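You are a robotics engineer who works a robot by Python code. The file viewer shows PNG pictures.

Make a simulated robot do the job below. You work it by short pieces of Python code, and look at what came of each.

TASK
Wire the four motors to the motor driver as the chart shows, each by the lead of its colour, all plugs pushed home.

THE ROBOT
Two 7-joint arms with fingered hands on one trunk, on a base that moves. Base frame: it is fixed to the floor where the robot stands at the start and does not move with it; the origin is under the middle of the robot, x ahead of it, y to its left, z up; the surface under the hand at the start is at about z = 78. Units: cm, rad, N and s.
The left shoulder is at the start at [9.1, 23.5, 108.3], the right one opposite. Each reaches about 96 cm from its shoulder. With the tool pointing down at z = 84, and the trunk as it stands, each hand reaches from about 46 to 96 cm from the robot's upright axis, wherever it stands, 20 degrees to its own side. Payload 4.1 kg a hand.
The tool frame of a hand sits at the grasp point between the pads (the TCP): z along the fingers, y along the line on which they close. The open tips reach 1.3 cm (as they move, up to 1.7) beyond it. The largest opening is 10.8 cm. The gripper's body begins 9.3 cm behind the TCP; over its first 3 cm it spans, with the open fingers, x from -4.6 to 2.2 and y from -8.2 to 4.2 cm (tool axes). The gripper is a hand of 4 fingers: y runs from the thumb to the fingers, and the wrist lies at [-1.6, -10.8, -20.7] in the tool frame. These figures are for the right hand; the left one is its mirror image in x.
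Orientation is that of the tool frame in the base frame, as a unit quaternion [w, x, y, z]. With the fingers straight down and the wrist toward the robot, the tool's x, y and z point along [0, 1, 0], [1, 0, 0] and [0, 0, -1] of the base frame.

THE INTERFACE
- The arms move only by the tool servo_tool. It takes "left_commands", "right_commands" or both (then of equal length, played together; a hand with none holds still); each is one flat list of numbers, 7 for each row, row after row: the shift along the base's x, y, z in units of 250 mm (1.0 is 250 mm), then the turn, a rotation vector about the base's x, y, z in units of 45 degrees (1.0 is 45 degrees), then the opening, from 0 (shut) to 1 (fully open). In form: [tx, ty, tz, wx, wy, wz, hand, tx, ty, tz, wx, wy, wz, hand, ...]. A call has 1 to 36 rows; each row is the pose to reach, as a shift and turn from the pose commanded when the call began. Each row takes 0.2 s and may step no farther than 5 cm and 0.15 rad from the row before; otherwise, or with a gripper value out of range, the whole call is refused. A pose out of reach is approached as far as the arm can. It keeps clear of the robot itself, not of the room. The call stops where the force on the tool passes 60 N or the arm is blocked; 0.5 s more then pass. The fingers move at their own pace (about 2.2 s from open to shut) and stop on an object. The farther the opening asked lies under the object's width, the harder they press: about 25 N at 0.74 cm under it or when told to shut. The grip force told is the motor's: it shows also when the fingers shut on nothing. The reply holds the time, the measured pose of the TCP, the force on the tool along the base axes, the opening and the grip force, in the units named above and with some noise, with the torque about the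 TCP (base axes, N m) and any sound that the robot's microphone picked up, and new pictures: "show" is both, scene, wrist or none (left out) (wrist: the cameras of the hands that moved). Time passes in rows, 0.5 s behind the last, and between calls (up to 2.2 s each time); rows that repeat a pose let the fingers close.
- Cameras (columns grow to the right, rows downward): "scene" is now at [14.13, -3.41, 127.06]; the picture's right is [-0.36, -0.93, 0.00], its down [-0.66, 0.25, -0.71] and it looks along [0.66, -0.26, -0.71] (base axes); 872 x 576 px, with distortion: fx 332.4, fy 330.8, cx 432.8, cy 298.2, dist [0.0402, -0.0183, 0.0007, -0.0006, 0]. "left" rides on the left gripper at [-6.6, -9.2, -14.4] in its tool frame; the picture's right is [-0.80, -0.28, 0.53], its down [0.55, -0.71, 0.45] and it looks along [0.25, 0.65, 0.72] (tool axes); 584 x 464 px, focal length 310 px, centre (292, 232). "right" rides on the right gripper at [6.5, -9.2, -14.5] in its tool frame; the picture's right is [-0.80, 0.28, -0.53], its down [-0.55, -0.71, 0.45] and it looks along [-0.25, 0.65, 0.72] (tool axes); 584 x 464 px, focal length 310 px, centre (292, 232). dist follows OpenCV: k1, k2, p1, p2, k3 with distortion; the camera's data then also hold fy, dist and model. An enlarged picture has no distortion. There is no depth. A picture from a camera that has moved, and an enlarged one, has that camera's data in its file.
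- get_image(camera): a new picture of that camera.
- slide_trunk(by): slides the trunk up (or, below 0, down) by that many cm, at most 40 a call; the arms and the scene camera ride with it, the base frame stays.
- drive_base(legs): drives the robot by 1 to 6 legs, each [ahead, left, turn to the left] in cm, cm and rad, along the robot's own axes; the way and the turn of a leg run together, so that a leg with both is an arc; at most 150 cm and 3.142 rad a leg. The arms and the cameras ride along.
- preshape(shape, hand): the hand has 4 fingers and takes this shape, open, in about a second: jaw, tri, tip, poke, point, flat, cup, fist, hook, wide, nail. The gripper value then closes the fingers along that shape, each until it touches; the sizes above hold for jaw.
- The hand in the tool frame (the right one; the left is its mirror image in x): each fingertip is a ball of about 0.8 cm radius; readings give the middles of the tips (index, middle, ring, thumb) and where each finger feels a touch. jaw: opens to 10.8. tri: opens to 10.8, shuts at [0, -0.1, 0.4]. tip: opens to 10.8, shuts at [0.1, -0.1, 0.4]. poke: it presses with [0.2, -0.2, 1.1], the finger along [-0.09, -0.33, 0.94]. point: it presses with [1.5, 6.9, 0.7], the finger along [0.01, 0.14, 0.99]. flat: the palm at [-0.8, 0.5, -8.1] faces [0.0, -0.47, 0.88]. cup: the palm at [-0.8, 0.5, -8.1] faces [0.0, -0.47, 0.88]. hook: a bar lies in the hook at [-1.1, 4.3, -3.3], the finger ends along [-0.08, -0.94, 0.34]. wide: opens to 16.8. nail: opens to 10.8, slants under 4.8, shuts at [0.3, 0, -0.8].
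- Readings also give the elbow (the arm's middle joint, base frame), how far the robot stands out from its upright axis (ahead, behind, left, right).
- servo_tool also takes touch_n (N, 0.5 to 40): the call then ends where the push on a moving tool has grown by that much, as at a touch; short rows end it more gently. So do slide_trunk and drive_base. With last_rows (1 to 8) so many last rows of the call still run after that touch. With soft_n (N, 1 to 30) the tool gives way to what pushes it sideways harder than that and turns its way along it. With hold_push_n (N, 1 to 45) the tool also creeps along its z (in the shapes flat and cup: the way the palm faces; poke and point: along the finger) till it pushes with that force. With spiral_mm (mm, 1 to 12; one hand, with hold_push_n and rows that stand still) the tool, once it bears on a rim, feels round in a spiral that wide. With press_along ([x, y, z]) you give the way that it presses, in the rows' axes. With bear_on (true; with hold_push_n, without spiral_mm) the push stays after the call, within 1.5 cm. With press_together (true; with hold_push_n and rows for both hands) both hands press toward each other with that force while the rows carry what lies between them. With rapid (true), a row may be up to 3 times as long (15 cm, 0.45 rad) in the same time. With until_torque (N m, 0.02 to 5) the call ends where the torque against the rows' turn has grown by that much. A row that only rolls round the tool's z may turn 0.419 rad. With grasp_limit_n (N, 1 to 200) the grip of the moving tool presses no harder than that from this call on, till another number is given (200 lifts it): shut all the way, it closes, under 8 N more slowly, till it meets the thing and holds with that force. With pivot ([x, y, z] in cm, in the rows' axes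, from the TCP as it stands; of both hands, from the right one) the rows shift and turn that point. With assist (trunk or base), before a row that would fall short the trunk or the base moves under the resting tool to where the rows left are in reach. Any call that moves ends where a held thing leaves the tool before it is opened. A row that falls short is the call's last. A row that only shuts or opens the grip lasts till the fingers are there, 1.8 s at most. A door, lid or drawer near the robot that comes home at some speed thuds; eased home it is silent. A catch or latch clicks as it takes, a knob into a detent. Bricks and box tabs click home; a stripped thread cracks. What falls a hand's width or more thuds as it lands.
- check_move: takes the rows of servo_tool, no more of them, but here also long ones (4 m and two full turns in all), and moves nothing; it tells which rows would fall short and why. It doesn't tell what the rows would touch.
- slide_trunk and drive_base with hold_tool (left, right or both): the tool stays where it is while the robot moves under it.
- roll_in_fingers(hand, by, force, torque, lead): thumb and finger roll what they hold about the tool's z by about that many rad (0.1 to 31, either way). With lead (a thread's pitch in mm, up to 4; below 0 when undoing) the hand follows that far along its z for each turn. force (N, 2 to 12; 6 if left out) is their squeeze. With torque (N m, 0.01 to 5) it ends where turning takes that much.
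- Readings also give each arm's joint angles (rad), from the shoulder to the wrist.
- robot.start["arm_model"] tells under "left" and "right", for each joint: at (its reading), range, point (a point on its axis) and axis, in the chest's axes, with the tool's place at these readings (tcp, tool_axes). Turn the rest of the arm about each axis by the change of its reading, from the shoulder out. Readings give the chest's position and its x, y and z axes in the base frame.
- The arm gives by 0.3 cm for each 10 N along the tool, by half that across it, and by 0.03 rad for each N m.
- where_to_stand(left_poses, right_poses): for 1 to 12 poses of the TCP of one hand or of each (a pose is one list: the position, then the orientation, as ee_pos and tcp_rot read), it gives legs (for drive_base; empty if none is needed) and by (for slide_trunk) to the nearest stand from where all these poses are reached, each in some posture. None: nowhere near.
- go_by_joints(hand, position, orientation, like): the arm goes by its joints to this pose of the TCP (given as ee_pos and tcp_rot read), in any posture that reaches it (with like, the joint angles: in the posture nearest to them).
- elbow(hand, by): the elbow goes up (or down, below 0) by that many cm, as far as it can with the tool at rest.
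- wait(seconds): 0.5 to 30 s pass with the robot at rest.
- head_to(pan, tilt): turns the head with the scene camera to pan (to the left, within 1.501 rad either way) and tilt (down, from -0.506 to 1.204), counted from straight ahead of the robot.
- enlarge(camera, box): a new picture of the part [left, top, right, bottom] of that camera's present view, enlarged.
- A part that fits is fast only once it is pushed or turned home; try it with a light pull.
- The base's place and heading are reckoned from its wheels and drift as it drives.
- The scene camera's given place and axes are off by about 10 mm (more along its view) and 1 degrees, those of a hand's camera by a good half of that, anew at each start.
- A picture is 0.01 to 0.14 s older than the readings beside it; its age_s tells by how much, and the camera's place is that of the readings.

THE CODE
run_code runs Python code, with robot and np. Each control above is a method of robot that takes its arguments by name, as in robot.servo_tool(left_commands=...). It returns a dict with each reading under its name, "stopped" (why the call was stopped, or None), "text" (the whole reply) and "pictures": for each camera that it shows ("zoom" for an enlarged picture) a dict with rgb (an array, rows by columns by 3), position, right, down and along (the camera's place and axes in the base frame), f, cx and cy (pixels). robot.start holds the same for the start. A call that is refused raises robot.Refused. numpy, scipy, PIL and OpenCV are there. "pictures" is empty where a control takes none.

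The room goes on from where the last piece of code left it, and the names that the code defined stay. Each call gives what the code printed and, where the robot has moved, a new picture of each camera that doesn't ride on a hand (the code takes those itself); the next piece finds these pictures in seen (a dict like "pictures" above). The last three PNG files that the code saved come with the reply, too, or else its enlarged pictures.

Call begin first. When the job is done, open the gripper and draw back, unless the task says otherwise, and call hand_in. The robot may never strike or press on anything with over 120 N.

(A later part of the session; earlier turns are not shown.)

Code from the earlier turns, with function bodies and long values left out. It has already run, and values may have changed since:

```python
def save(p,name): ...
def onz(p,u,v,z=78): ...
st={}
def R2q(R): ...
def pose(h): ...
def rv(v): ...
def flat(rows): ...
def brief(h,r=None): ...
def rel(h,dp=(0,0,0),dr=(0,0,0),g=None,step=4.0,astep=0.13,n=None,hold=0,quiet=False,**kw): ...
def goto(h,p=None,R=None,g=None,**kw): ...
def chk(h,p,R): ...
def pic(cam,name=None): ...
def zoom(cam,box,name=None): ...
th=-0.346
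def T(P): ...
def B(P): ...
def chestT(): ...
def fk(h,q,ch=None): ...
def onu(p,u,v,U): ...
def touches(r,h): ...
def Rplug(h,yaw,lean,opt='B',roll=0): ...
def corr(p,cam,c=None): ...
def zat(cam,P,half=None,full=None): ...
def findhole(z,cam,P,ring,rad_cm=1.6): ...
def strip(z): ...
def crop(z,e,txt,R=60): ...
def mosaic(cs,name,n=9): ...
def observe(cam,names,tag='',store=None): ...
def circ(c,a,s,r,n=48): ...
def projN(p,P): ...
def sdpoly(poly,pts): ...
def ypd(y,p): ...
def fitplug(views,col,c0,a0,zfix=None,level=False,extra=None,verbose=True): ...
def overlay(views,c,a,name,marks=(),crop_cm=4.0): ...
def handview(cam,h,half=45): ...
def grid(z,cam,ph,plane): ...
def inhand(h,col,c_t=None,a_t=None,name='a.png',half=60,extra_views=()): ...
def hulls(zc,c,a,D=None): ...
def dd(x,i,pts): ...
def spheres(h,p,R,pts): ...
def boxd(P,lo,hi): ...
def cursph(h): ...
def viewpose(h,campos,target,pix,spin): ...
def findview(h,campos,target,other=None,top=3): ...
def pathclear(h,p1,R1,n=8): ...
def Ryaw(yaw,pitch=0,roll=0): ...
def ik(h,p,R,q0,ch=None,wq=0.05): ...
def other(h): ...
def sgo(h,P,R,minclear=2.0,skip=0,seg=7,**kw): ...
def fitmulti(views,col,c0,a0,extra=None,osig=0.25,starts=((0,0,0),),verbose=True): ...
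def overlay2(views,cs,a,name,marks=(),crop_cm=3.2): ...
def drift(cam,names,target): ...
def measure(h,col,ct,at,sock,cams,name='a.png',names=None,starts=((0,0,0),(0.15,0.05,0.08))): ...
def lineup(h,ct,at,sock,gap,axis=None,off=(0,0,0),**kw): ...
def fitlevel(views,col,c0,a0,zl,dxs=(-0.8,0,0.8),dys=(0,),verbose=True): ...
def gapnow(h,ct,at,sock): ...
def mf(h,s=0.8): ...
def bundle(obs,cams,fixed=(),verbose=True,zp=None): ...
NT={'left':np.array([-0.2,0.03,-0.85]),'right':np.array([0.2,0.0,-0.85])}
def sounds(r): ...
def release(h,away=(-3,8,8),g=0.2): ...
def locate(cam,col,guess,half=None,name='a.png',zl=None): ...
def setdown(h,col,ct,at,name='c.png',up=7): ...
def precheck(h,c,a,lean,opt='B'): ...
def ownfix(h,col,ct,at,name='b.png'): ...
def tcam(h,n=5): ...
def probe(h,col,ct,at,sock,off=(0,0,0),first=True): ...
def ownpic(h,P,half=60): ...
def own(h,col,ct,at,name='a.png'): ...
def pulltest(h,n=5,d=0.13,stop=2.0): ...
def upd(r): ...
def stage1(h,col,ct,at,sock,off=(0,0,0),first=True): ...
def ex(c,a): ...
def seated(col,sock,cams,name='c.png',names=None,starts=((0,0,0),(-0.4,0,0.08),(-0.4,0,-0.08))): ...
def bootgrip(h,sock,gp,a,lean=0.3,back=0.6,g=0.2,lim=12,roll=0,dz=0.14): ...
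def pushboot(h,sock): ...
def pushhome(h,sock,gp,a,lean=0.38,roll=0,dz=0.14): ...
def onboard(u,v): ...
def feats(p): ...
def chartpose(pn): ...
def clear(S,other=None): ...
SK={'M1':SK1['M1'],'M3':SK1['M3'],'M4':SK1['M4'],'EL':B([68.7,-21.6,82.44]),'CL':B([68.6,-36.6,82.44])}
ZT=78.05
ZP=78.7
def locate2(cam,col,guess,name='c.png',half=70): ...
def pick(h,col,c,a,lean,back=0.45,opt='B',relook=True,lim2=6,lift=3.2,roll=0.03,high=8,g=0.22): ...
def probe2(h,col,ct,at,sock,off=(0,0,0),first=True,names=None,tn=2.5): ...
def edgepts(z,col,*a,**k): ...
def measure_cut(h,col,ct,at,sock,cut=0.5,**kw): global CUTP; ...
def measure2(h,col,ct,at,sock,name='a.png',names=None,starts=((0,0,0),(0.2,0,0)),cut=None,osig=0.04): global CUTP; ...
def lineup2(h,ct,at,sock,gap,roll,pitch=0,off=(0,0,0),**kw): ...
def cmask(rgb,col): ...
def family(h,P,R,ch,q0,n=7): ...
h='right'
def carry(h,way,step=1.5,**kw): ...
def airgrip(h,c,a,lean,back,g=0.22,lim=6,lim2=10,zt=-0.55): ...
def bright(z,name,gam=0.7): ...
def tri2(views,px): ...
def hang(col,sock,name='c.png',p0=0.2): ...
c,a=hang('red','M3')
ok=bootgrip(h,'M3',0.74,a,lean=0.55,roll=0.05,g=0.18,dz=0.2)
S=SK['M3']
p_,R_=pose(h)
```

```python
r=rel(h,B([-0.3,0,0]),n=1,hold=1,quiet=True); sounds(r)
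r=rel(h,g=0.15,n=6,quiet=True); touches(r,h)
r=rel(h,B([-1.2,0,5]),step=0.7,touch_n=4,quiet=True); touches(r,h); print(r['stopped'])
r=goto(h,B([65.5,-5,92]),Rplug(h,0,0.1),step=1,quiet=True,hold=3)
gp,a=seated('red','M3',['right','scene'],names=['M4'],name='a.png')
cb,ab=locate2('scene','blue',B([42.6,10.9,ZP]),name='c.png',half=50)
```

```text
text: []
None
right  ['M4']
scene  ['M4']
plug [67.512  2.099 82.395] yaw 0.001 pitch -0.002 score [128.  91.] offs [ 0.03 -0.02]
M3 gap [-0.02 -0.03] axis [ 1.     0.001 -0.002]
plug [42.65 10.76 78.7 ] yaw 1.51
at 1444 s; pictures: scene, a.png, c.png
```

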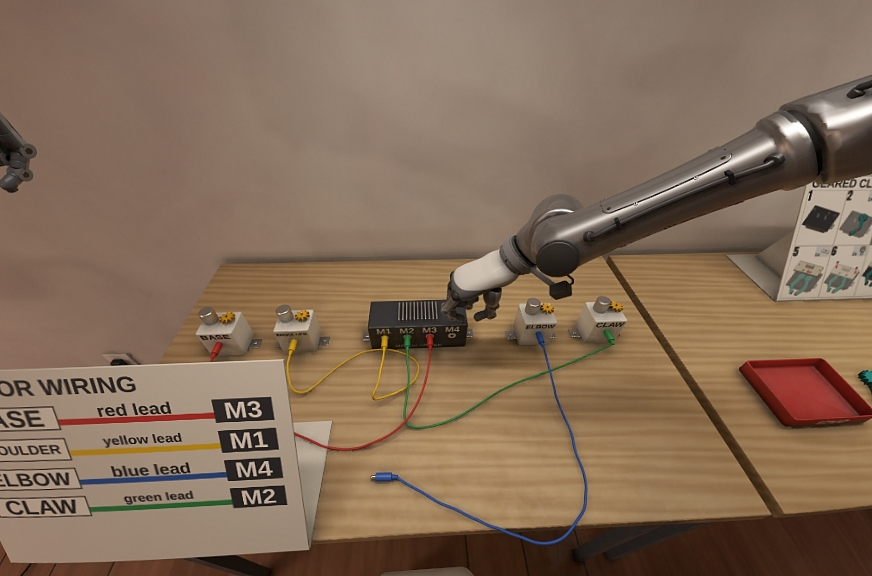

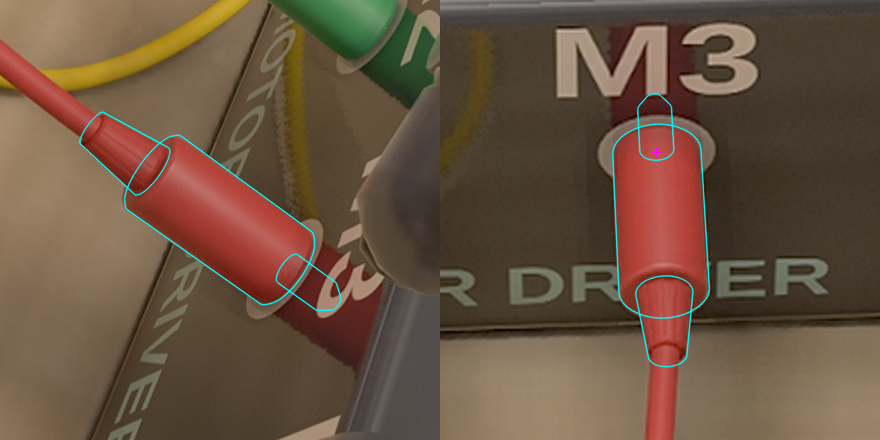

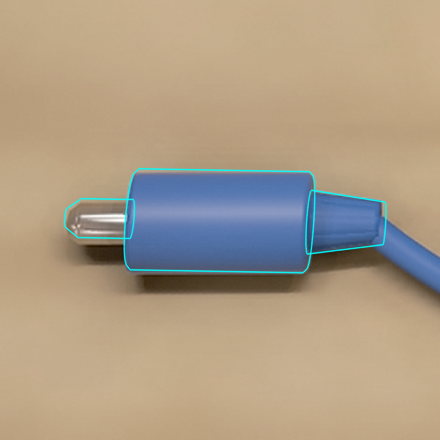

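```python
print(T(st['right_elbow']),st['right_joint angles'])
for lean in (0.0,0.25):
    print(precheck(h,cb,ab,lean))
q=st[h+'_joint angles']
for P,R in [([58,-2,95],Rplug(h,0.5,0.1)),([50,4,93],Rplug(h,1.0,0.2)),([42.6,10.3,88],Rplug(h,1.51,0.25)),([42.6,10.3,78.2],Rplug(h,1.51,0.25))]:
    q,e,m,pts=ik(h,B(P),R,q); print(q.round(2),round(e,2),round(m,2),T(pts[3]).round(0),clear(spheres(h,B(P),R,pts),cursph('left')).round(1))
```

```text
[ 49.669 -38.497 133.95 ] [1.792, 1.007, -2.047, 2.117, 1.815, -0.258, -0.428]
every row is in reach margin 0.59 [-0.8  0.7  0.7  2.2  3.8  4.6  3.6  7.  12.7  8.2 15.2 20.3 23.4 23.3 32.7 36. ]
True
every row is in reach margin 0.47 [-0.9  0.6  0.6  2.2  5.6  7.6  8.1 12.1 10.6 12.9 16.6 19.9 22.9 22.7 32.4 35.7]
True
[ 1.67  1.02 -1.7   2.15  2.16 -0.65 -1.01] 0.0 0.36 [ 50. -39. 131.] [10.6 12.9 10.5 12.1 14.8 17.1 21.6 28.  21.6 24.8 29.4 34.1 37.9 38.3 42.5 40.4]
[ 1.62  0.85 -1.64  2.24  2.11 -0.72 -1.27] 0.0 0.27 [ 53. -35. 128.] [13.9 12.8 15.2 11.2 12.2 16.  20.8 26.4 20.8 23.9 27.7 31.6 34.7 34.5 39.7 39.4]
[ 1.56  0.55 -1.62  2.18  2.08 -0.85 -1.55] 0.0 0.34 [ 57. -25. 123.] [ 7.6  8.1  9.   5.8  6.5  7.7  8.9 14.8 17.7 14.4 22.9 26.3 28.8 28.1 35.5 37.6]
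[ 1.42  0.46 -1.76  2.05  1.93 -0.79 -1.61] 0.0 0.46 [ 57. -23. 116.] [-0.9  0.5  0.5  2.1  5.6  8.   8.5 12.4 10.5 13.3 16.4 19.5 22.3 21.9 32.  35.4]
at 1444 s; pictures: scene
```

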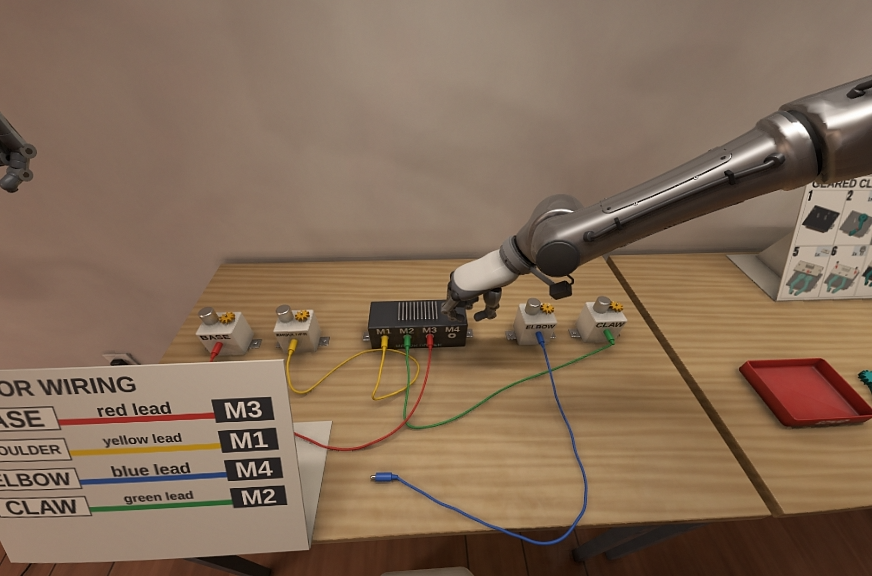

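```python
ok=True
for P,R in [([58,-2,95],Rplug(h,0.5,0.1)),([50,4,93],Rplug(h,1.0,0.2)),([43.5,12,86],Rplug(h,1.51,0.25))]:
    r=sgo(h,B(P),R,minclear=3,step=2.5,astep=0.1)
    if r is None: ok=False; break
    print(T(st['right_elbow']).round(0),st['right_joint angles'])
if ok:
    r=rel(h,g=0.22,n=3,hold=2,quiet=True)
    c2,a2=locate2(h,'blue',cb,name='a.png'); save(pic('right'),'b.png')
```

```text
[ 49. -40. 131.] [1.67, 1.03, -1.696, 2.18, 2.122, -0.651, -0.97]
[ 53. -35. 128.] [1.611, 0.86, -1.616, 2.267, 2.08, -0.728, -1.236]
[ 57. -23. 121.] [1.524, 0.494, -1.625, 2.114, 2.039, -0.862, -1.548]
plug [42.584 10.808 78.7  ] yaw 1.541
at 1453 s; pictures: scene, a.png, b.png
```

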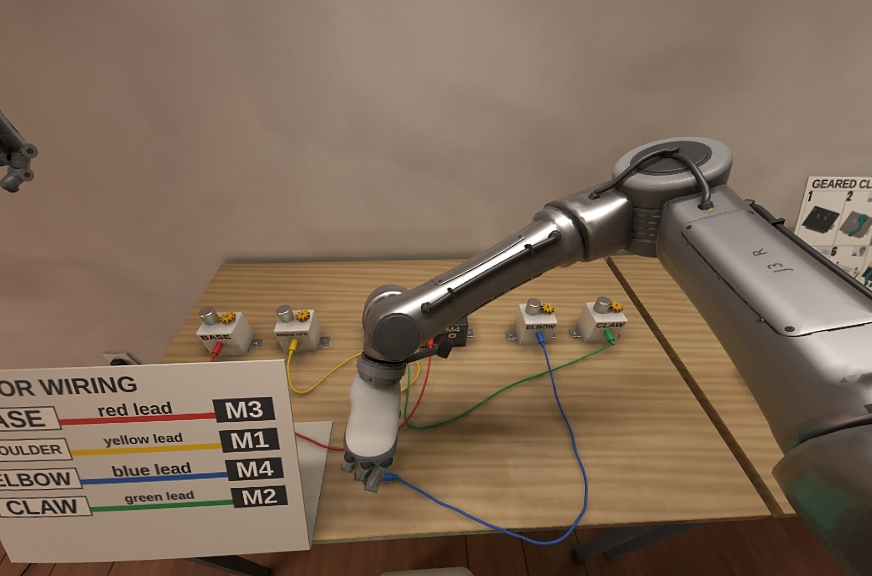

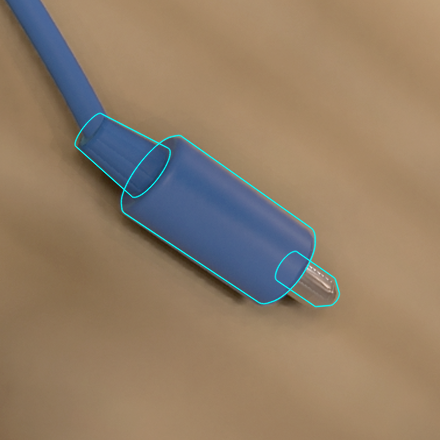

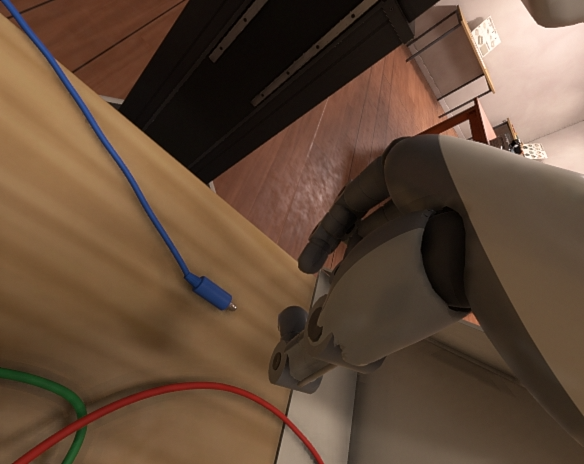

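```python
def airgrip2(h,c,a,lean,back,g=0.22,lim=6,lim2=10,zt=-0.6):
    Rp=Rplug(h,np.arctan2(a[1],a[0])-th,lean,roll=0.02); Q=c-back*a; P=Q-Rp@np.array([0.25 if h=='right' else -0.25,0.03,zt])
    print('target',T(P))
    goto(h,P+[0,0,4],Rp,g=g,quiet=True,step=1.5,astep=0.08)
    r=goto(h,P+[0,0,0.5],Rp,touch_n=3,step=0.5,quiet=True); touches(r,h)
    if r['stopped']: print('stopped',T(pose(h)[0])); return None
    goto(h,P+[0,0,0.5],Rp,quiet=True,hold=2)
    r=rel(h,[0,0,-0.55],step=0.08,touch_n=3,quiet=True); print('down',T(pose(h)[0]),r['stopped'] is not None,mf(h,0.5))
    r=rel(h,g=0.0,n=10,grasp_limit_n=lim); touches(r,h)
    r=rel(h,[0,0,3.2],step=0.8,quiet=True); touches(r,h)
    r=rel(h,g=0.0,n=2,grasp_limit_n=lim2); touches(r,h)
    return Rp.T@(c-P),Rp.T@a
c=0.5*(cb+c2); a=ab+a2; a/=np.linalg.norm(a)
out=airgrip2(h,c,a,0.3,0.5); print(out)
if out is not None: ct,at=own(h,'blue',*out)
save(pic('right'),'b.png')
```

```text
target [42.633 10.699 78.2  ]
down [42.755 10.789 78.28 ] False [-0.007  0.933  2.07 ]
right: p=[43.85 -4.34 78.26] q=[ 0.119 -0.548  0.823  0.091] F=[0.3 0.9 1.9] T=[-0.03  0.04 -0.04] w=0.96 gf=5.3
  > right_touch: [[0.46, 0.7, -0.43], -, -, [0.15, -0.55, -0.73]]
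  > right_touch: [[0.3, 0.74, -0.64], -, -, [0.22, -0.51, -0.57]]
right: p=[43.87 -4.5  81.3 ] q=[ 0.117 -0.547  0.824  0.093] F=[ 0.1  0.  -0.6] T=[ 0.02 -0.03  0.04] w=0.88 gf=4.6
  > right_touch: [[0.28, 0.66, -0.58], -, -, [0.21, -0.45, -0.66]]
(array([-0.228,  0.03 , -0.452]), array([-0.955,  0.   ,  0.295]))
own view: c [-0.146  0.054 -0.273] a [-0.949  0.035  0.314]
at 1463 s; pictures: scene, a.png, b.png
```

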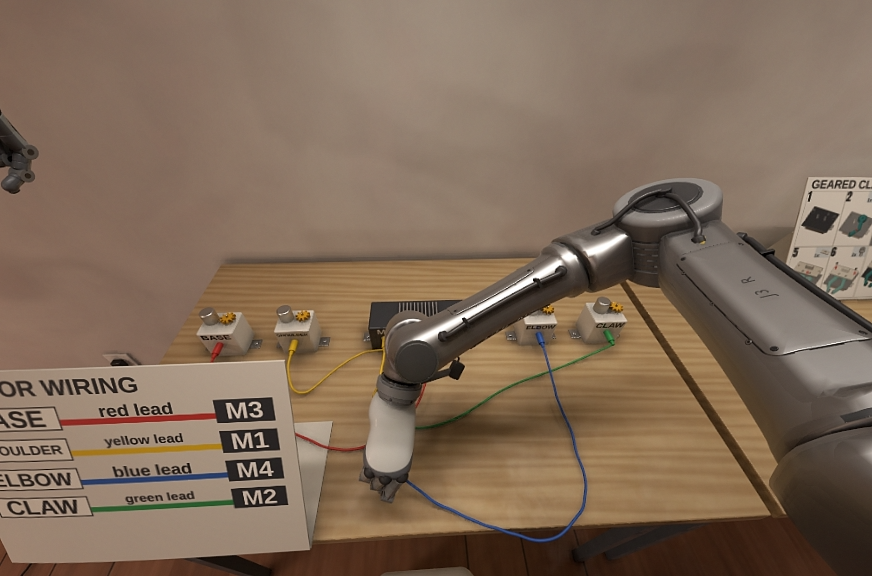

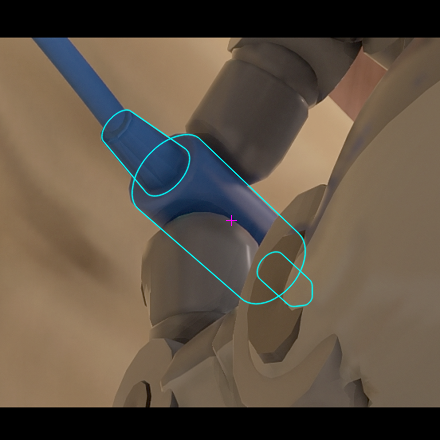

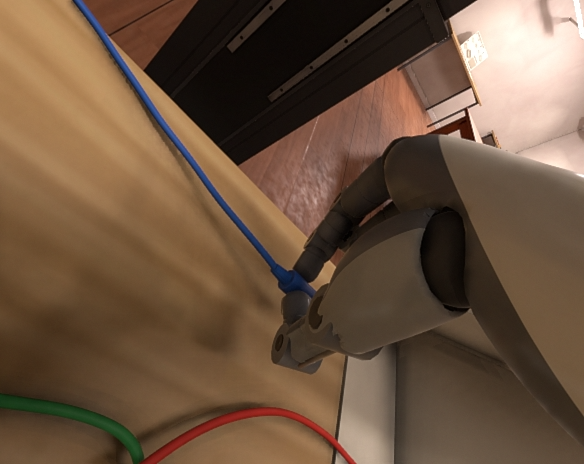

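```python
ok=carry(h,[([46,6,84],Rplug(h,1.2,0.28)),([51,1,84],Rplug(h,0.75,0.25)),([56,-2,83.5],Rplug(h,0.3,0.2))],minclear=0.5,step=1.2)
if ok: ct,at=own(h,'blue',ct,at)
save(pic('right'),'b.png')
```

```text
[46.1  6.  84. ] F [-0.5 -0.8  0.4] 4.5 0.75 [[0.28, 0.83, -0.65], None, None, [0.12, -0.49, -0.76]] elbow [ 55. -32. 121.]
[51.1  1.  84. ] F [0.2 0.2 0.2] 4.3 0.78 [[0.26, 0.72, -0.62], None, None, [0.21, -0.43, -0.7]] elbow [ 52. -38. 123.]
[55.9 -2.1 83.6] F [-0.7 -0.6 -0.1] 4.4 0.9 [[0.37, 0.67, -0.58], None, None, [0.23, -0.5, -0.6]] elbow [ 49. -43. 119.]
own view: c [-0.138  0.085 -0.147] a [-0.945  0.058  0.322]
at 1471 s; pictures: scene, a.png, b.png
```

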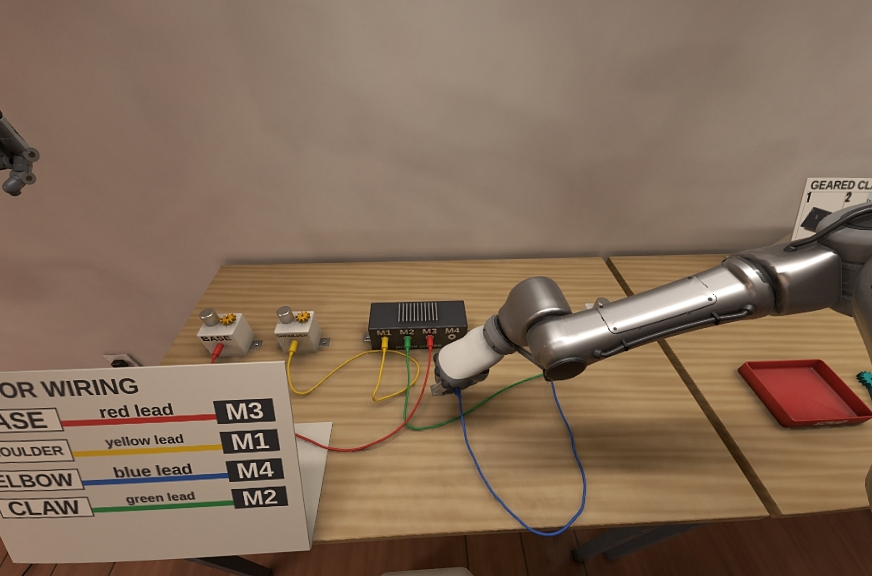

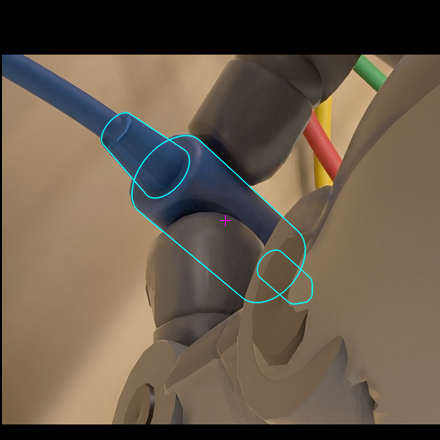

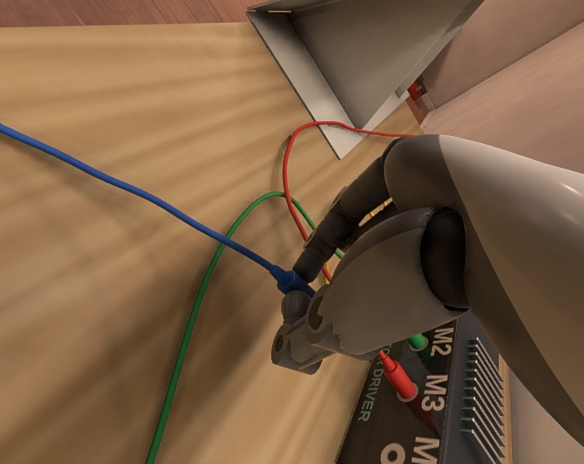

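```python
r=goto(h,B([62.5,-2.8,82.9]),Rplug(h,-0.03,0.17,roll=0.12),step=0.7,astep=0.05,quiet=True,hold=3); touches(r,h)
ct,at=measure2(h,'blue',np.array([-0.1,0.07,-0.3]),np.array([-0.95,0.04,0.3]),'M4',names=['M4'],starts=((0,0,0),(0.15,0,0),(-0.15,0,0)))
print(st[h+'_grip_force'],T(st['right_elbow']))
```

```text
> right_touch: [[0.33, 0.63, -0.61], -, -, [0.16, -0.46, -0.63]]
scene  []
plug [62.401 -2.732 83.012] yaw 0.046 pitch -0.174 score [115.  84.] offs [-0.01 -0.  ]
in tool [ 0.089  0.085 -0.226] [-0.937  0.051  0.347]  tip-socket [-4.15   0.1    0.233] axis [ 0.984  0.045 -0.173]
3.9 [ 46.164 -44.99  114.4  ]
at 1474 s; pictures: scene, a.png
```

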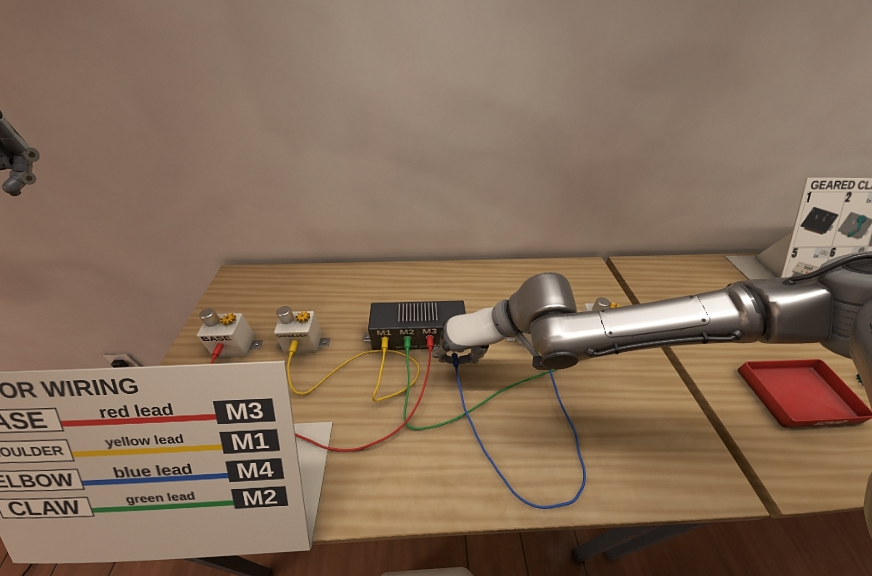

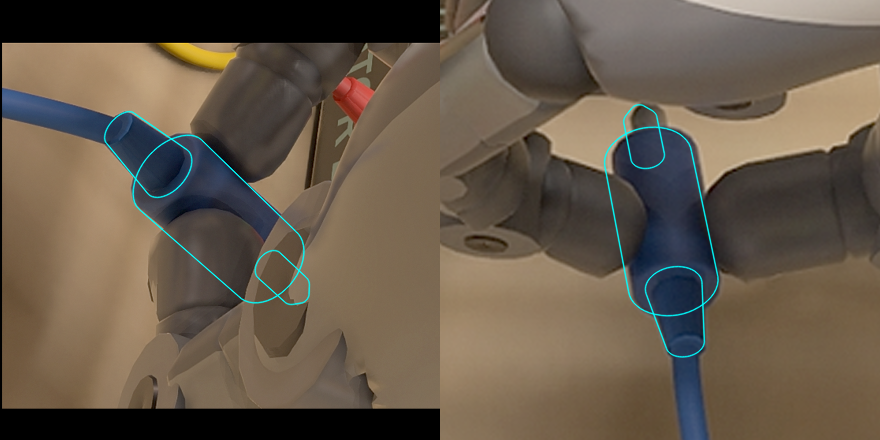

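```python
ct=np.array([0.05,0.07,-0.24]); at=np.array([-0.94,0.015,0.34]); at/=np.linalg.norm(at)
r=lineup2(h,ct,at,'M4',2.0,0.12,pitch=-0.03)
r=lineup2(h,ct,at,'M4',0.6,0.12,pitch=-0.03,step=0.3)
upd(robot.wait(seconds=0.5)); gapnow(h,ct,at,'M4')
c_,a_=measure2(h,'blue',ct,at,'M4',names=['M4'],cut=0.0,starts=((0,0,0),(0.15,0,0),(-0.15,0,0)))
print(st[h+'_grip_force'],st.get(h+'_touch'))
save(zat('scene',SK['M4']-B([2,-2,0]),half=30),'b.png')
```

```text
> right_touch: [[0.28, 0.58, -0.57], -, -, [0.23, -0.56, -0.63]]
  > right_touch: [[0.33, 0.65, -0.63], -, -, [0.29, -0.48, -0.68]]
tip-socket [-0.795 -0.017 -0.091] F [-0.256  0.12   0.1  ]
scene  []
plug [65.844 -2.752 82.243] yaw 0.056 pitch -0.034 score [125.  44.] offs [ 0.01 -0.01]
in tool [-0.027  0.036 -0.097] [-0.936  0.072  0.344]  tip-socket [-0.682  0.09  -0.202] axis [ 0.998  0.056 -0.034]
4.6 [[0.3, 0.65, -0.52], None, None, [0.06, -0.45, -0.49]]
at 1481 s; pictures: scene, a.png, b.png
```

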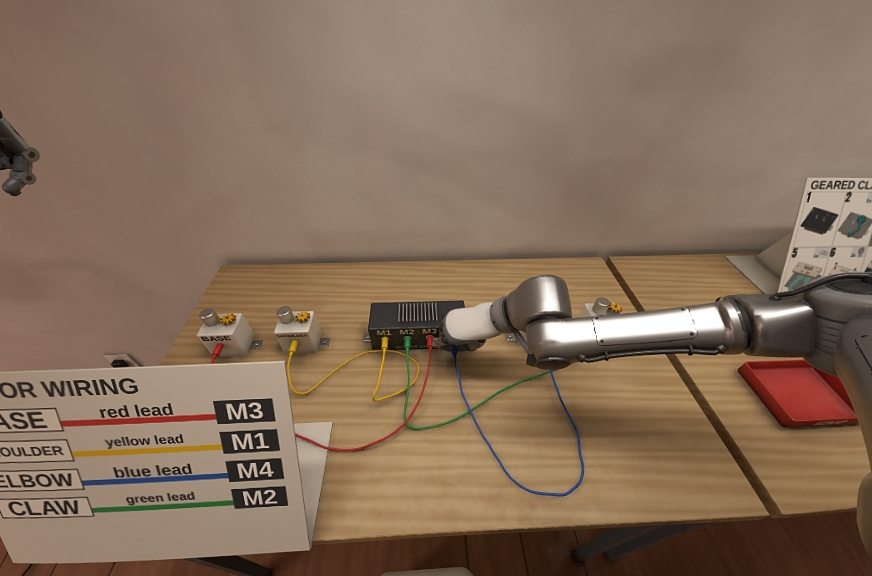

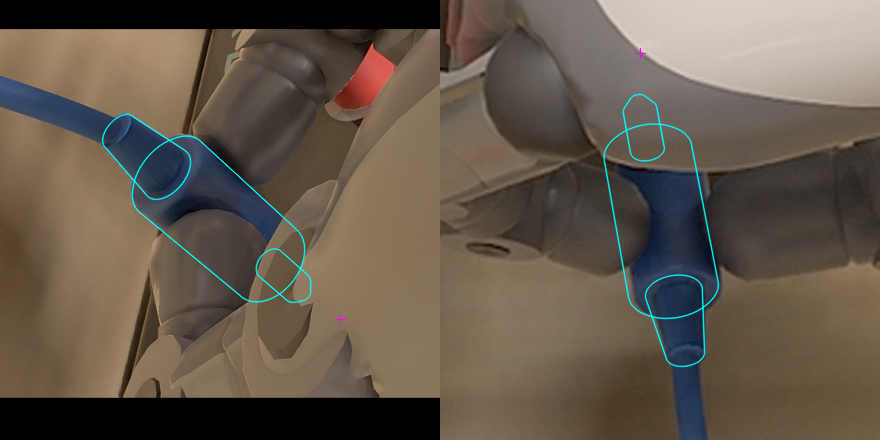

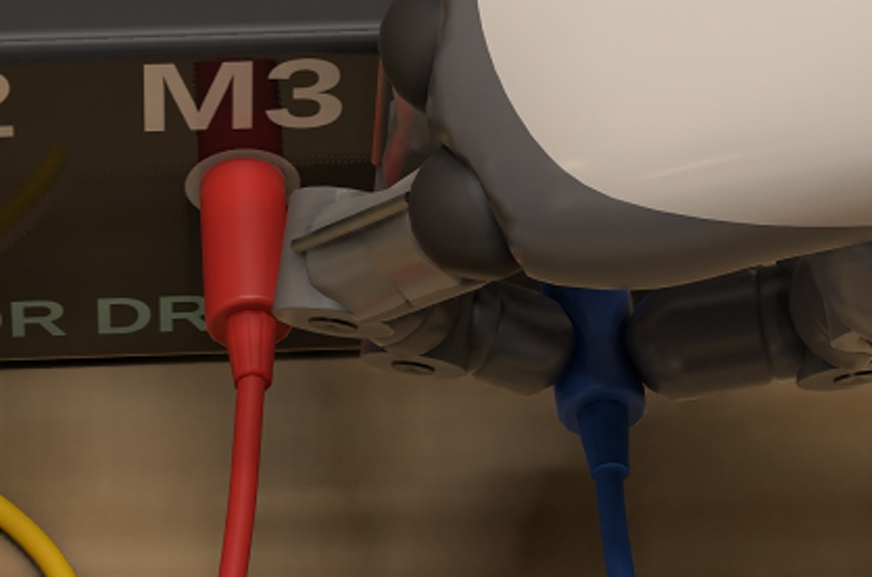

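```python
ct=np.array([0.0,0.04,-0.13]); at=np.array([-0.939,0.035,0.342]); at/=np.linalg.norm(at); gapnow(h,ct,at,'M4')
g=gapnow(h,ct,at,'M4')
r=rel(h,B([0.25,-g[1],-g[2]]),n=2,hold=1,quiet=True)
r=rel(h,B([1.1,0,0]),step=0.08,touch_n=3.5,quiet=True); sounds(r); print('stopped' if r['stopped'] else 'no touch',st.get(h+'_touch'),st[h+'_grip_force']); print(mf(h,0.5)); gapnow(h,ct,at,'M4')
c_,a_=measure2(h,'blue',ct,at,'M4',names=['M4'],cut=0.0,starts=((0,0,0),(-0.15,0,0)))
save(zat('scene',SK['M4']-B([2,-2,0]),half=30),'b.png')
```

```text
tip-socket [-0.715  0.008 -0.183] F [-0.256  0.12   0.1  ]
tip-socket [-0.715  0.008 -0.183] F [-0.256  0.12   0.1  ]
  text: ['stopped in row 9 (right hand): the held thing left the tool; the commanded pose is now the measured one']
stopped None 4.4
[-0.16   0.325  0.34 ]
tip-socket [ 0.278  0.026 -0.003] F [-0.843  0.865 -0.2  ]
scene  []
plug [67.644 -2.82  81.267] yaw -0.041 pitch 0.697 score [43. 27.] offs [0.06 0.02]
in tool [-0.414 -0.207  1.177] [-0.925  0.063 -0.376]  tip-socket [ 0.538 -0.214  0.394] axis [ 0.766 -0.031  0.642]
at 1485 s; pictures: scene, a.png, b.png
```

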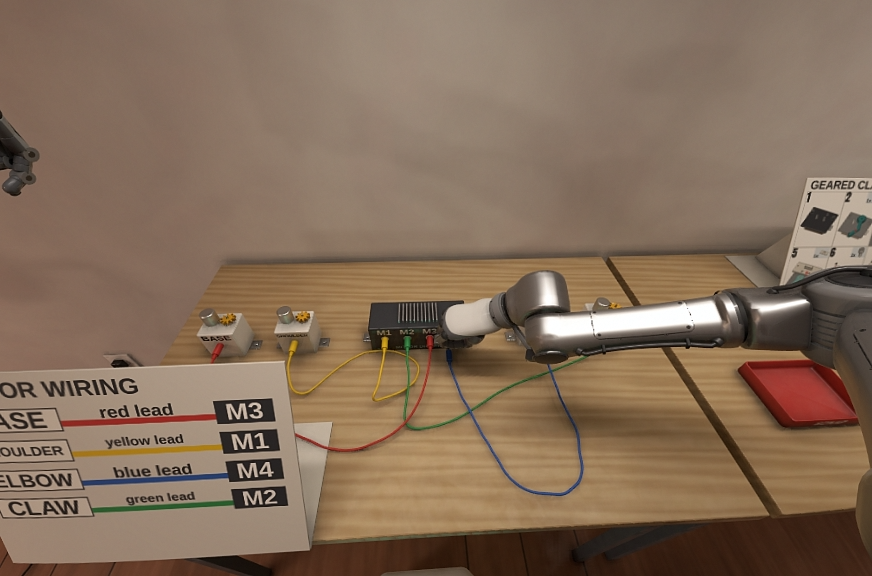

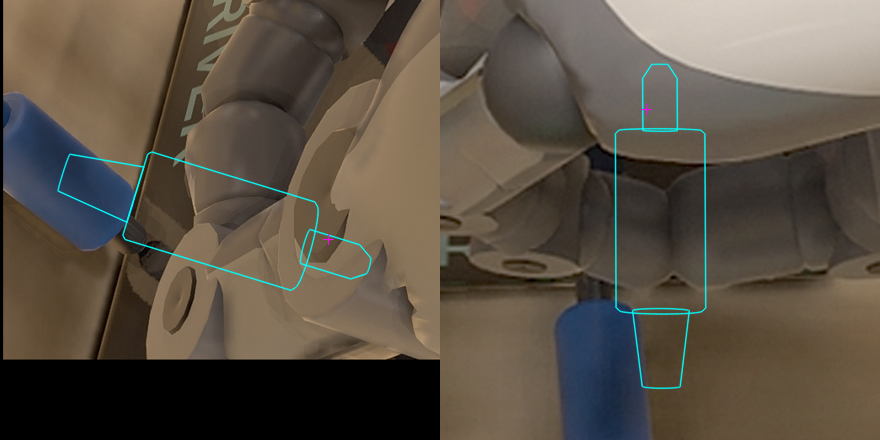

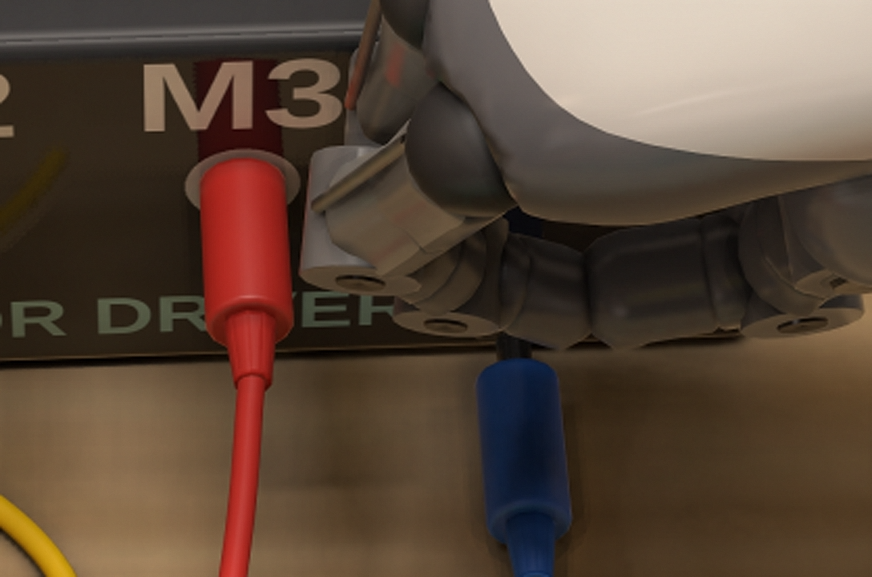

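```python
r=rel(h,B([-3,0,3]),step=1,quiet=True,touch_n=4); touches(r,h)
r=goto(h,B([65,-9,90]),Rplug(h,0.1,0.05),g=0.2,step=1.5,quiet=True,hold=3)
c,a=locate2(h,'blue',B([66.3,-2.3,ZP]),name='a.png')
z=zat('scene',B([61,-3,78.3]),half=60); save(z,'b.png'); zc=corr(z,'scene')
m=cmask(z['rgb'],'blue'); 
for y in range(20,570,30):
    xs=np.nonzero(m[y,:700])[0]
    if len(xs): print(y,len(xs),T(onz(zc,xs.mean(),y,78.25)).round(2))
save(pic('right'),'c.png')
```

```text
plug [66.309 -2.024 78.7  ] yaw 0.019
20 38 [70.83 -2.13 78.25]
110 41 [67.38 -2.12 78.25]
140 41 [66.28 -2.12 78.25]
170 33 [65.2  -2.07 78.25]
200 14 [64.14 -2.14 78.25]
230 13 [63.09 -2.31 78.25]
260 14 [62.06 -2.53 78.25]
290 14 [61.06 -2.79 78.25]
320 14 [60.07 -3.07 78.25]
350 14 [59.1  -3.29 78.25]
380 14 [58.15 -3.51 78.25]
410 15 [57.22 -3.71 78.25]
440 16 [56.3  -4.04 78.25]
470 17 [55.39 -4.45 78.25]
500 16 [54.5  -4.88 78.25]
530 16 [53.63 -5.2  78.25]
560 15 [52.78 -5.46 78.25]
at 1490 s; pictures: scene, a.png, b.png, c.png
```

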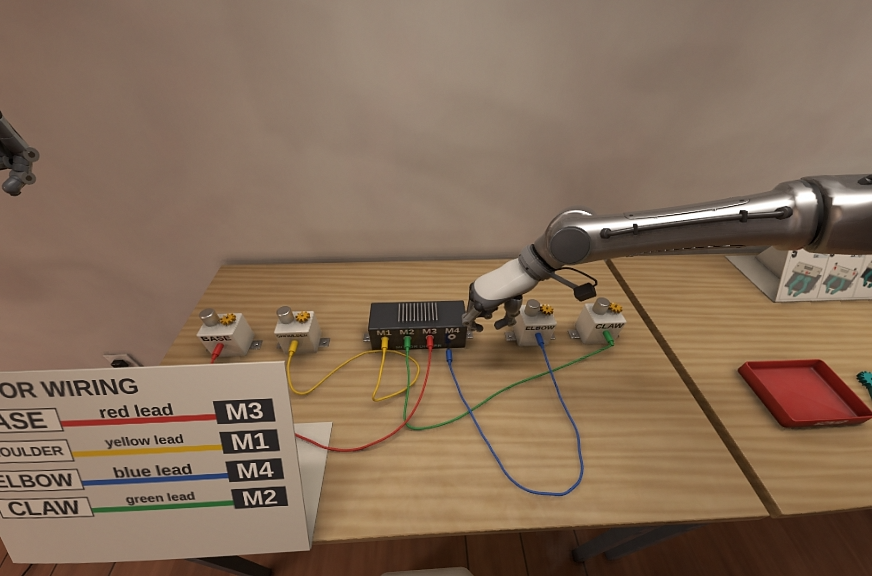

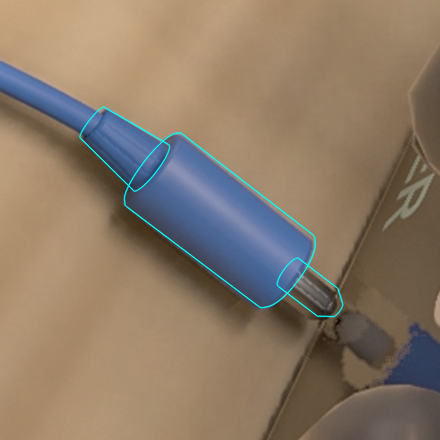

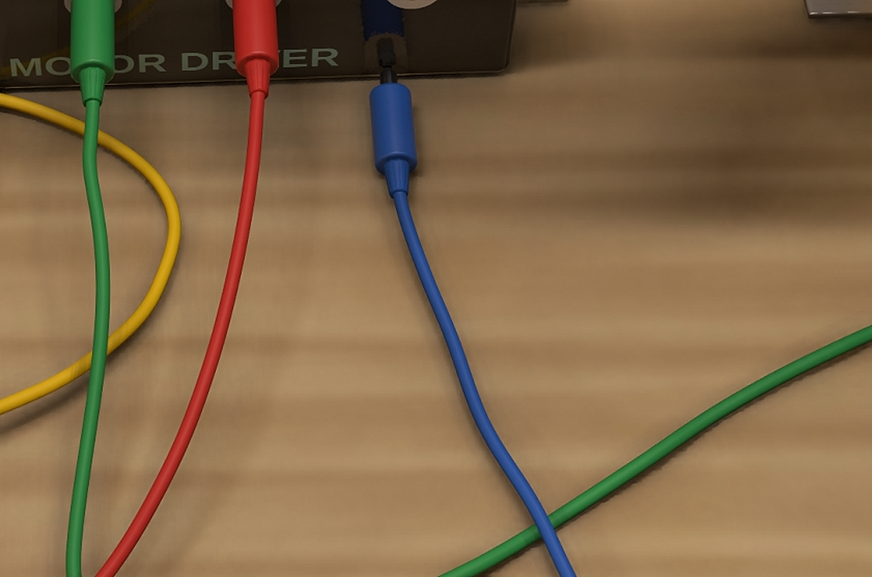

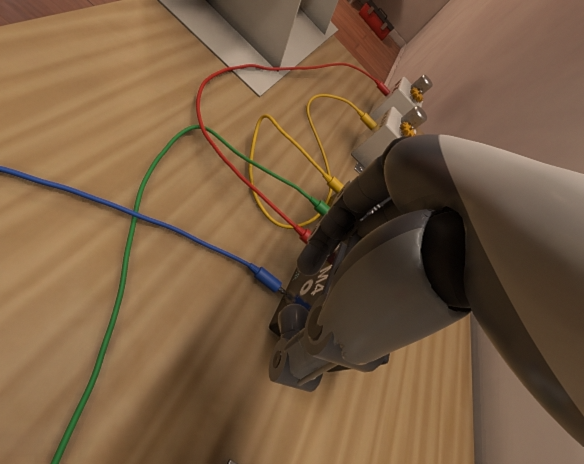

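```python
Rp=Rplug(h,0.23,0.05,roll=0.03); Q=B([58.6,-3.42,78.25]); P=Q-Rp@NT[h]; P[2]=ZT+0.55
r=sgo(h,P+[0,0,5],Rp,minclear=0.5,g=0.16)
if r is not None:
    r=goto(h,P,Rp,touch_n=3,step=0.6,quiet=True); touches(r,h); print(r['stopped'])
    r=rel(h,n=5,hold_push_n=3,press_along=[0,0,-1],quiet=True); touches(r,h); print(T(pose(h)[0]))
    r=rel(h,g=0.0,n=8,hold_push_n=3,press_along=[0,0,-1],grasp_limit_n=5); touches(r,h)
    r=rel(h,[0,0,1.3],step=0.5,quiet=True,hold=2); touches(r,h)
    p_,R_=pose(h); save(ownpic(h,p_+R_@[0,0,-.5],half=90),'a.png')
```

```text
None
[58.973 -3.444 78.21 ]
right: p=[ 54.29 -23.3   78.2 ] q=[0.024 0.055 0.998 0.013] F=[ 0.1 -0.1  4. ] T=[0.04 0.03 0.03] w=0.03 gf=5.2
  > right_touch: [[0.66, 0.22, 0.2], -, -, [0.71, -0.44, 0.11]]
at 1499 s; pictures: scene, a.png
```

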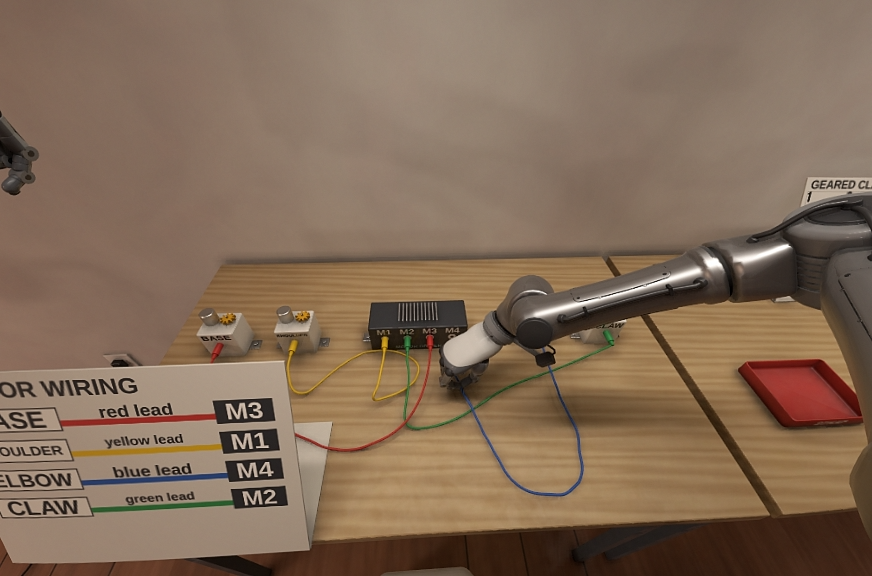

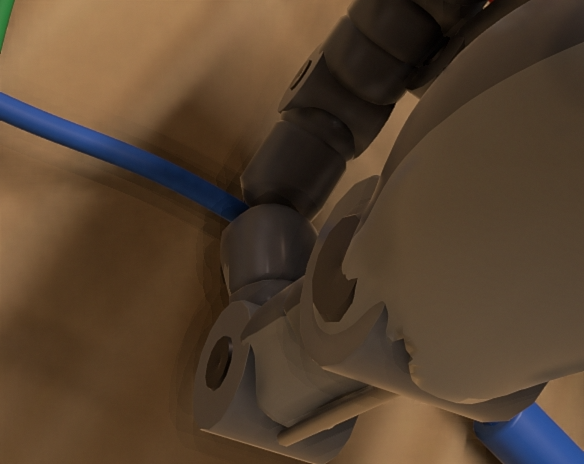

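```python
r=rel(h,[0,0,6],step=1.5,g=0.16,quiet=True,hold=2)
z=zoom('scene',[440,380,640,512]); save(z,'b.png'); zc=corr(z,'scene')
m=cmask(z['rgb'],'blue'); ys,xs=np.nonzero(m)
W=np.array([T(onz(zc,x,y,78.25)) for x,y in zip(xs[::25],ys[::25])])
for v0 in np.arange(-22,-5,1.0):
    s=W[(np.abs(W[:,1]-v0)<0.25)]
    if len(s): print(v0,s[:,0].min().round(2),s[:,0].max().round(2))
```

```text
-22.0 40.77 41.53
-21.0 39.92 40.42
-20.0 39.48 39.84
-19.0 38.99 39.34
-18.0 38.76 39.12
-17.0 38.81 39.07
-16.0 38.85 39.23
-15.0 38.93 39.27
-14.0 39.03 39.38
-13.0 39.24 39.73
-12.0 39.73 40.12
-11.0 40.42 40.99
-10.0 41.08 42.16
-9.0 42.73 44.22
-8.0 44.85 45.87
-7.0 46.85 48.24
-6.0 48.76 50.74
at 1501 s; pictures: scene, b.png
```

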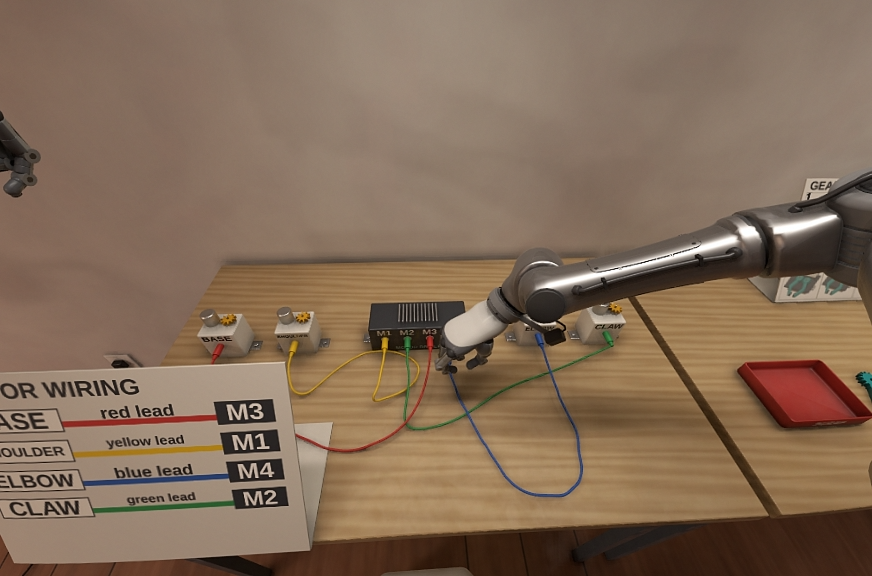

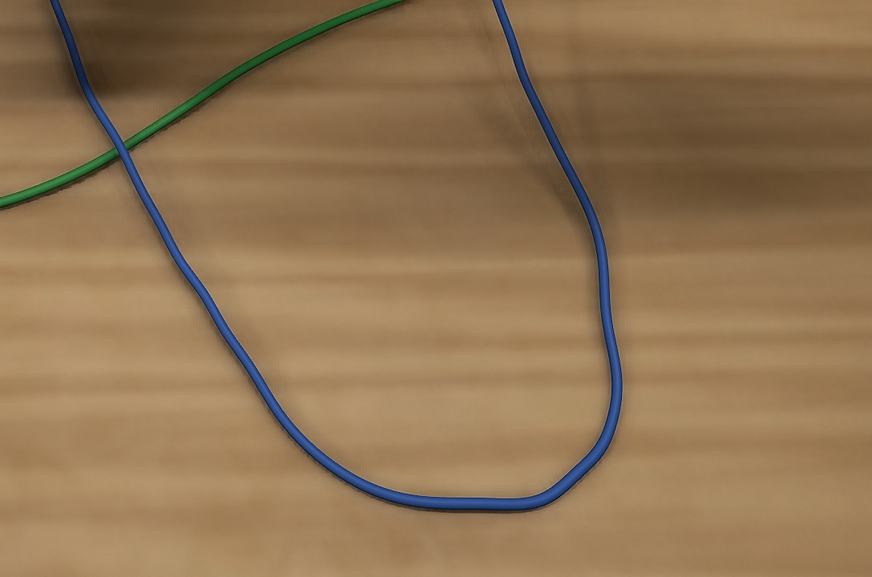

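```python
z=zat('scene',B([61,-3,78.3]),half=60)
Rp=Rplug(h,0.23,0.05,roll=-0.06); Q=B([59.5,-3.2,78.25]); P=Q-Rp@np.array([0.5,1.45,0.0]); P[2]=ZT+1.0
r=goto(h,P+[0,0,3],Rp,g=0.16,quiet=True,step=1.5); r=goto(h,P,Rp,touch_n=3,step=0.6,quiet=True); print(r['stopped'])
r=goto(h,P,Rp,quiet=True,hold=1)
r=rel(h,n=6,hold_push_n=2.5,press_along=[0,0,-1],quiet=True); touches(r,h); print(T(pose(h)[0]),T(st[h+'_ft_force']))
p_,R_=pose(h); save(ownpic(h,p_+R_@[0,0,-.5],half=90),'a.png')
```

```text
None
[60.421 -4.57  78.47 ] [0.06  0.128 0.1  ]
at 1505 s; pictures: scene, a.png
```

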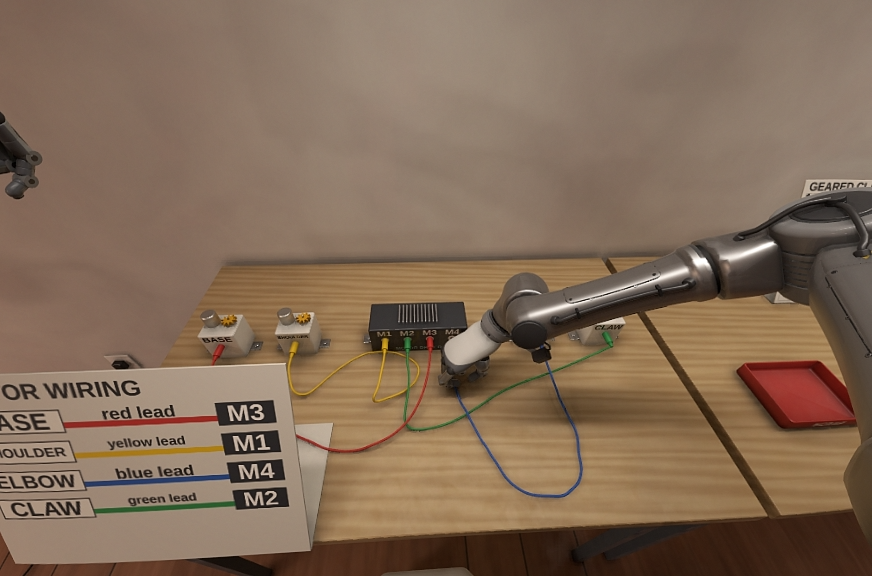

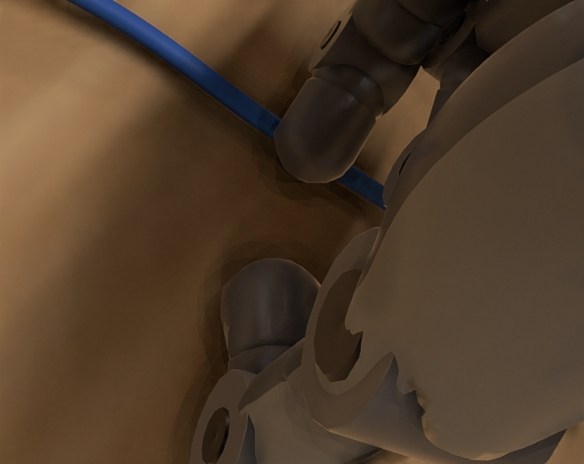

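```python
r=rel(h,n=6,hold_push_n=2.5,press_along=[0,0,-1],quiet=True); touches(r,h); print(T(pose(h)[0]),T(st[h+'_ft_force']))
d=B([-np.cos(0.2),-np.sin(0.2),0])
r=rel(h,3.3*d,step=0.3,hold_push_n=2.5,press_along=[0,0,-1],quiet=True); touches(r,h); print(T(pose(h)[0]),T(st[h+'_ft_force']),r['stopped'])
r=rel(h,[0,0,2],step=1,quiet=True,hold=1)
save(pic('right'),'a.png')
```

```text
[60.333 -4.357 78.23 ] [-0.117  0.914  3.7  ]
[57.136 -5.159 78.34 ] [2.164 0.78  4.6  ] None
at 1511 s; pictures: scene, a.png
```

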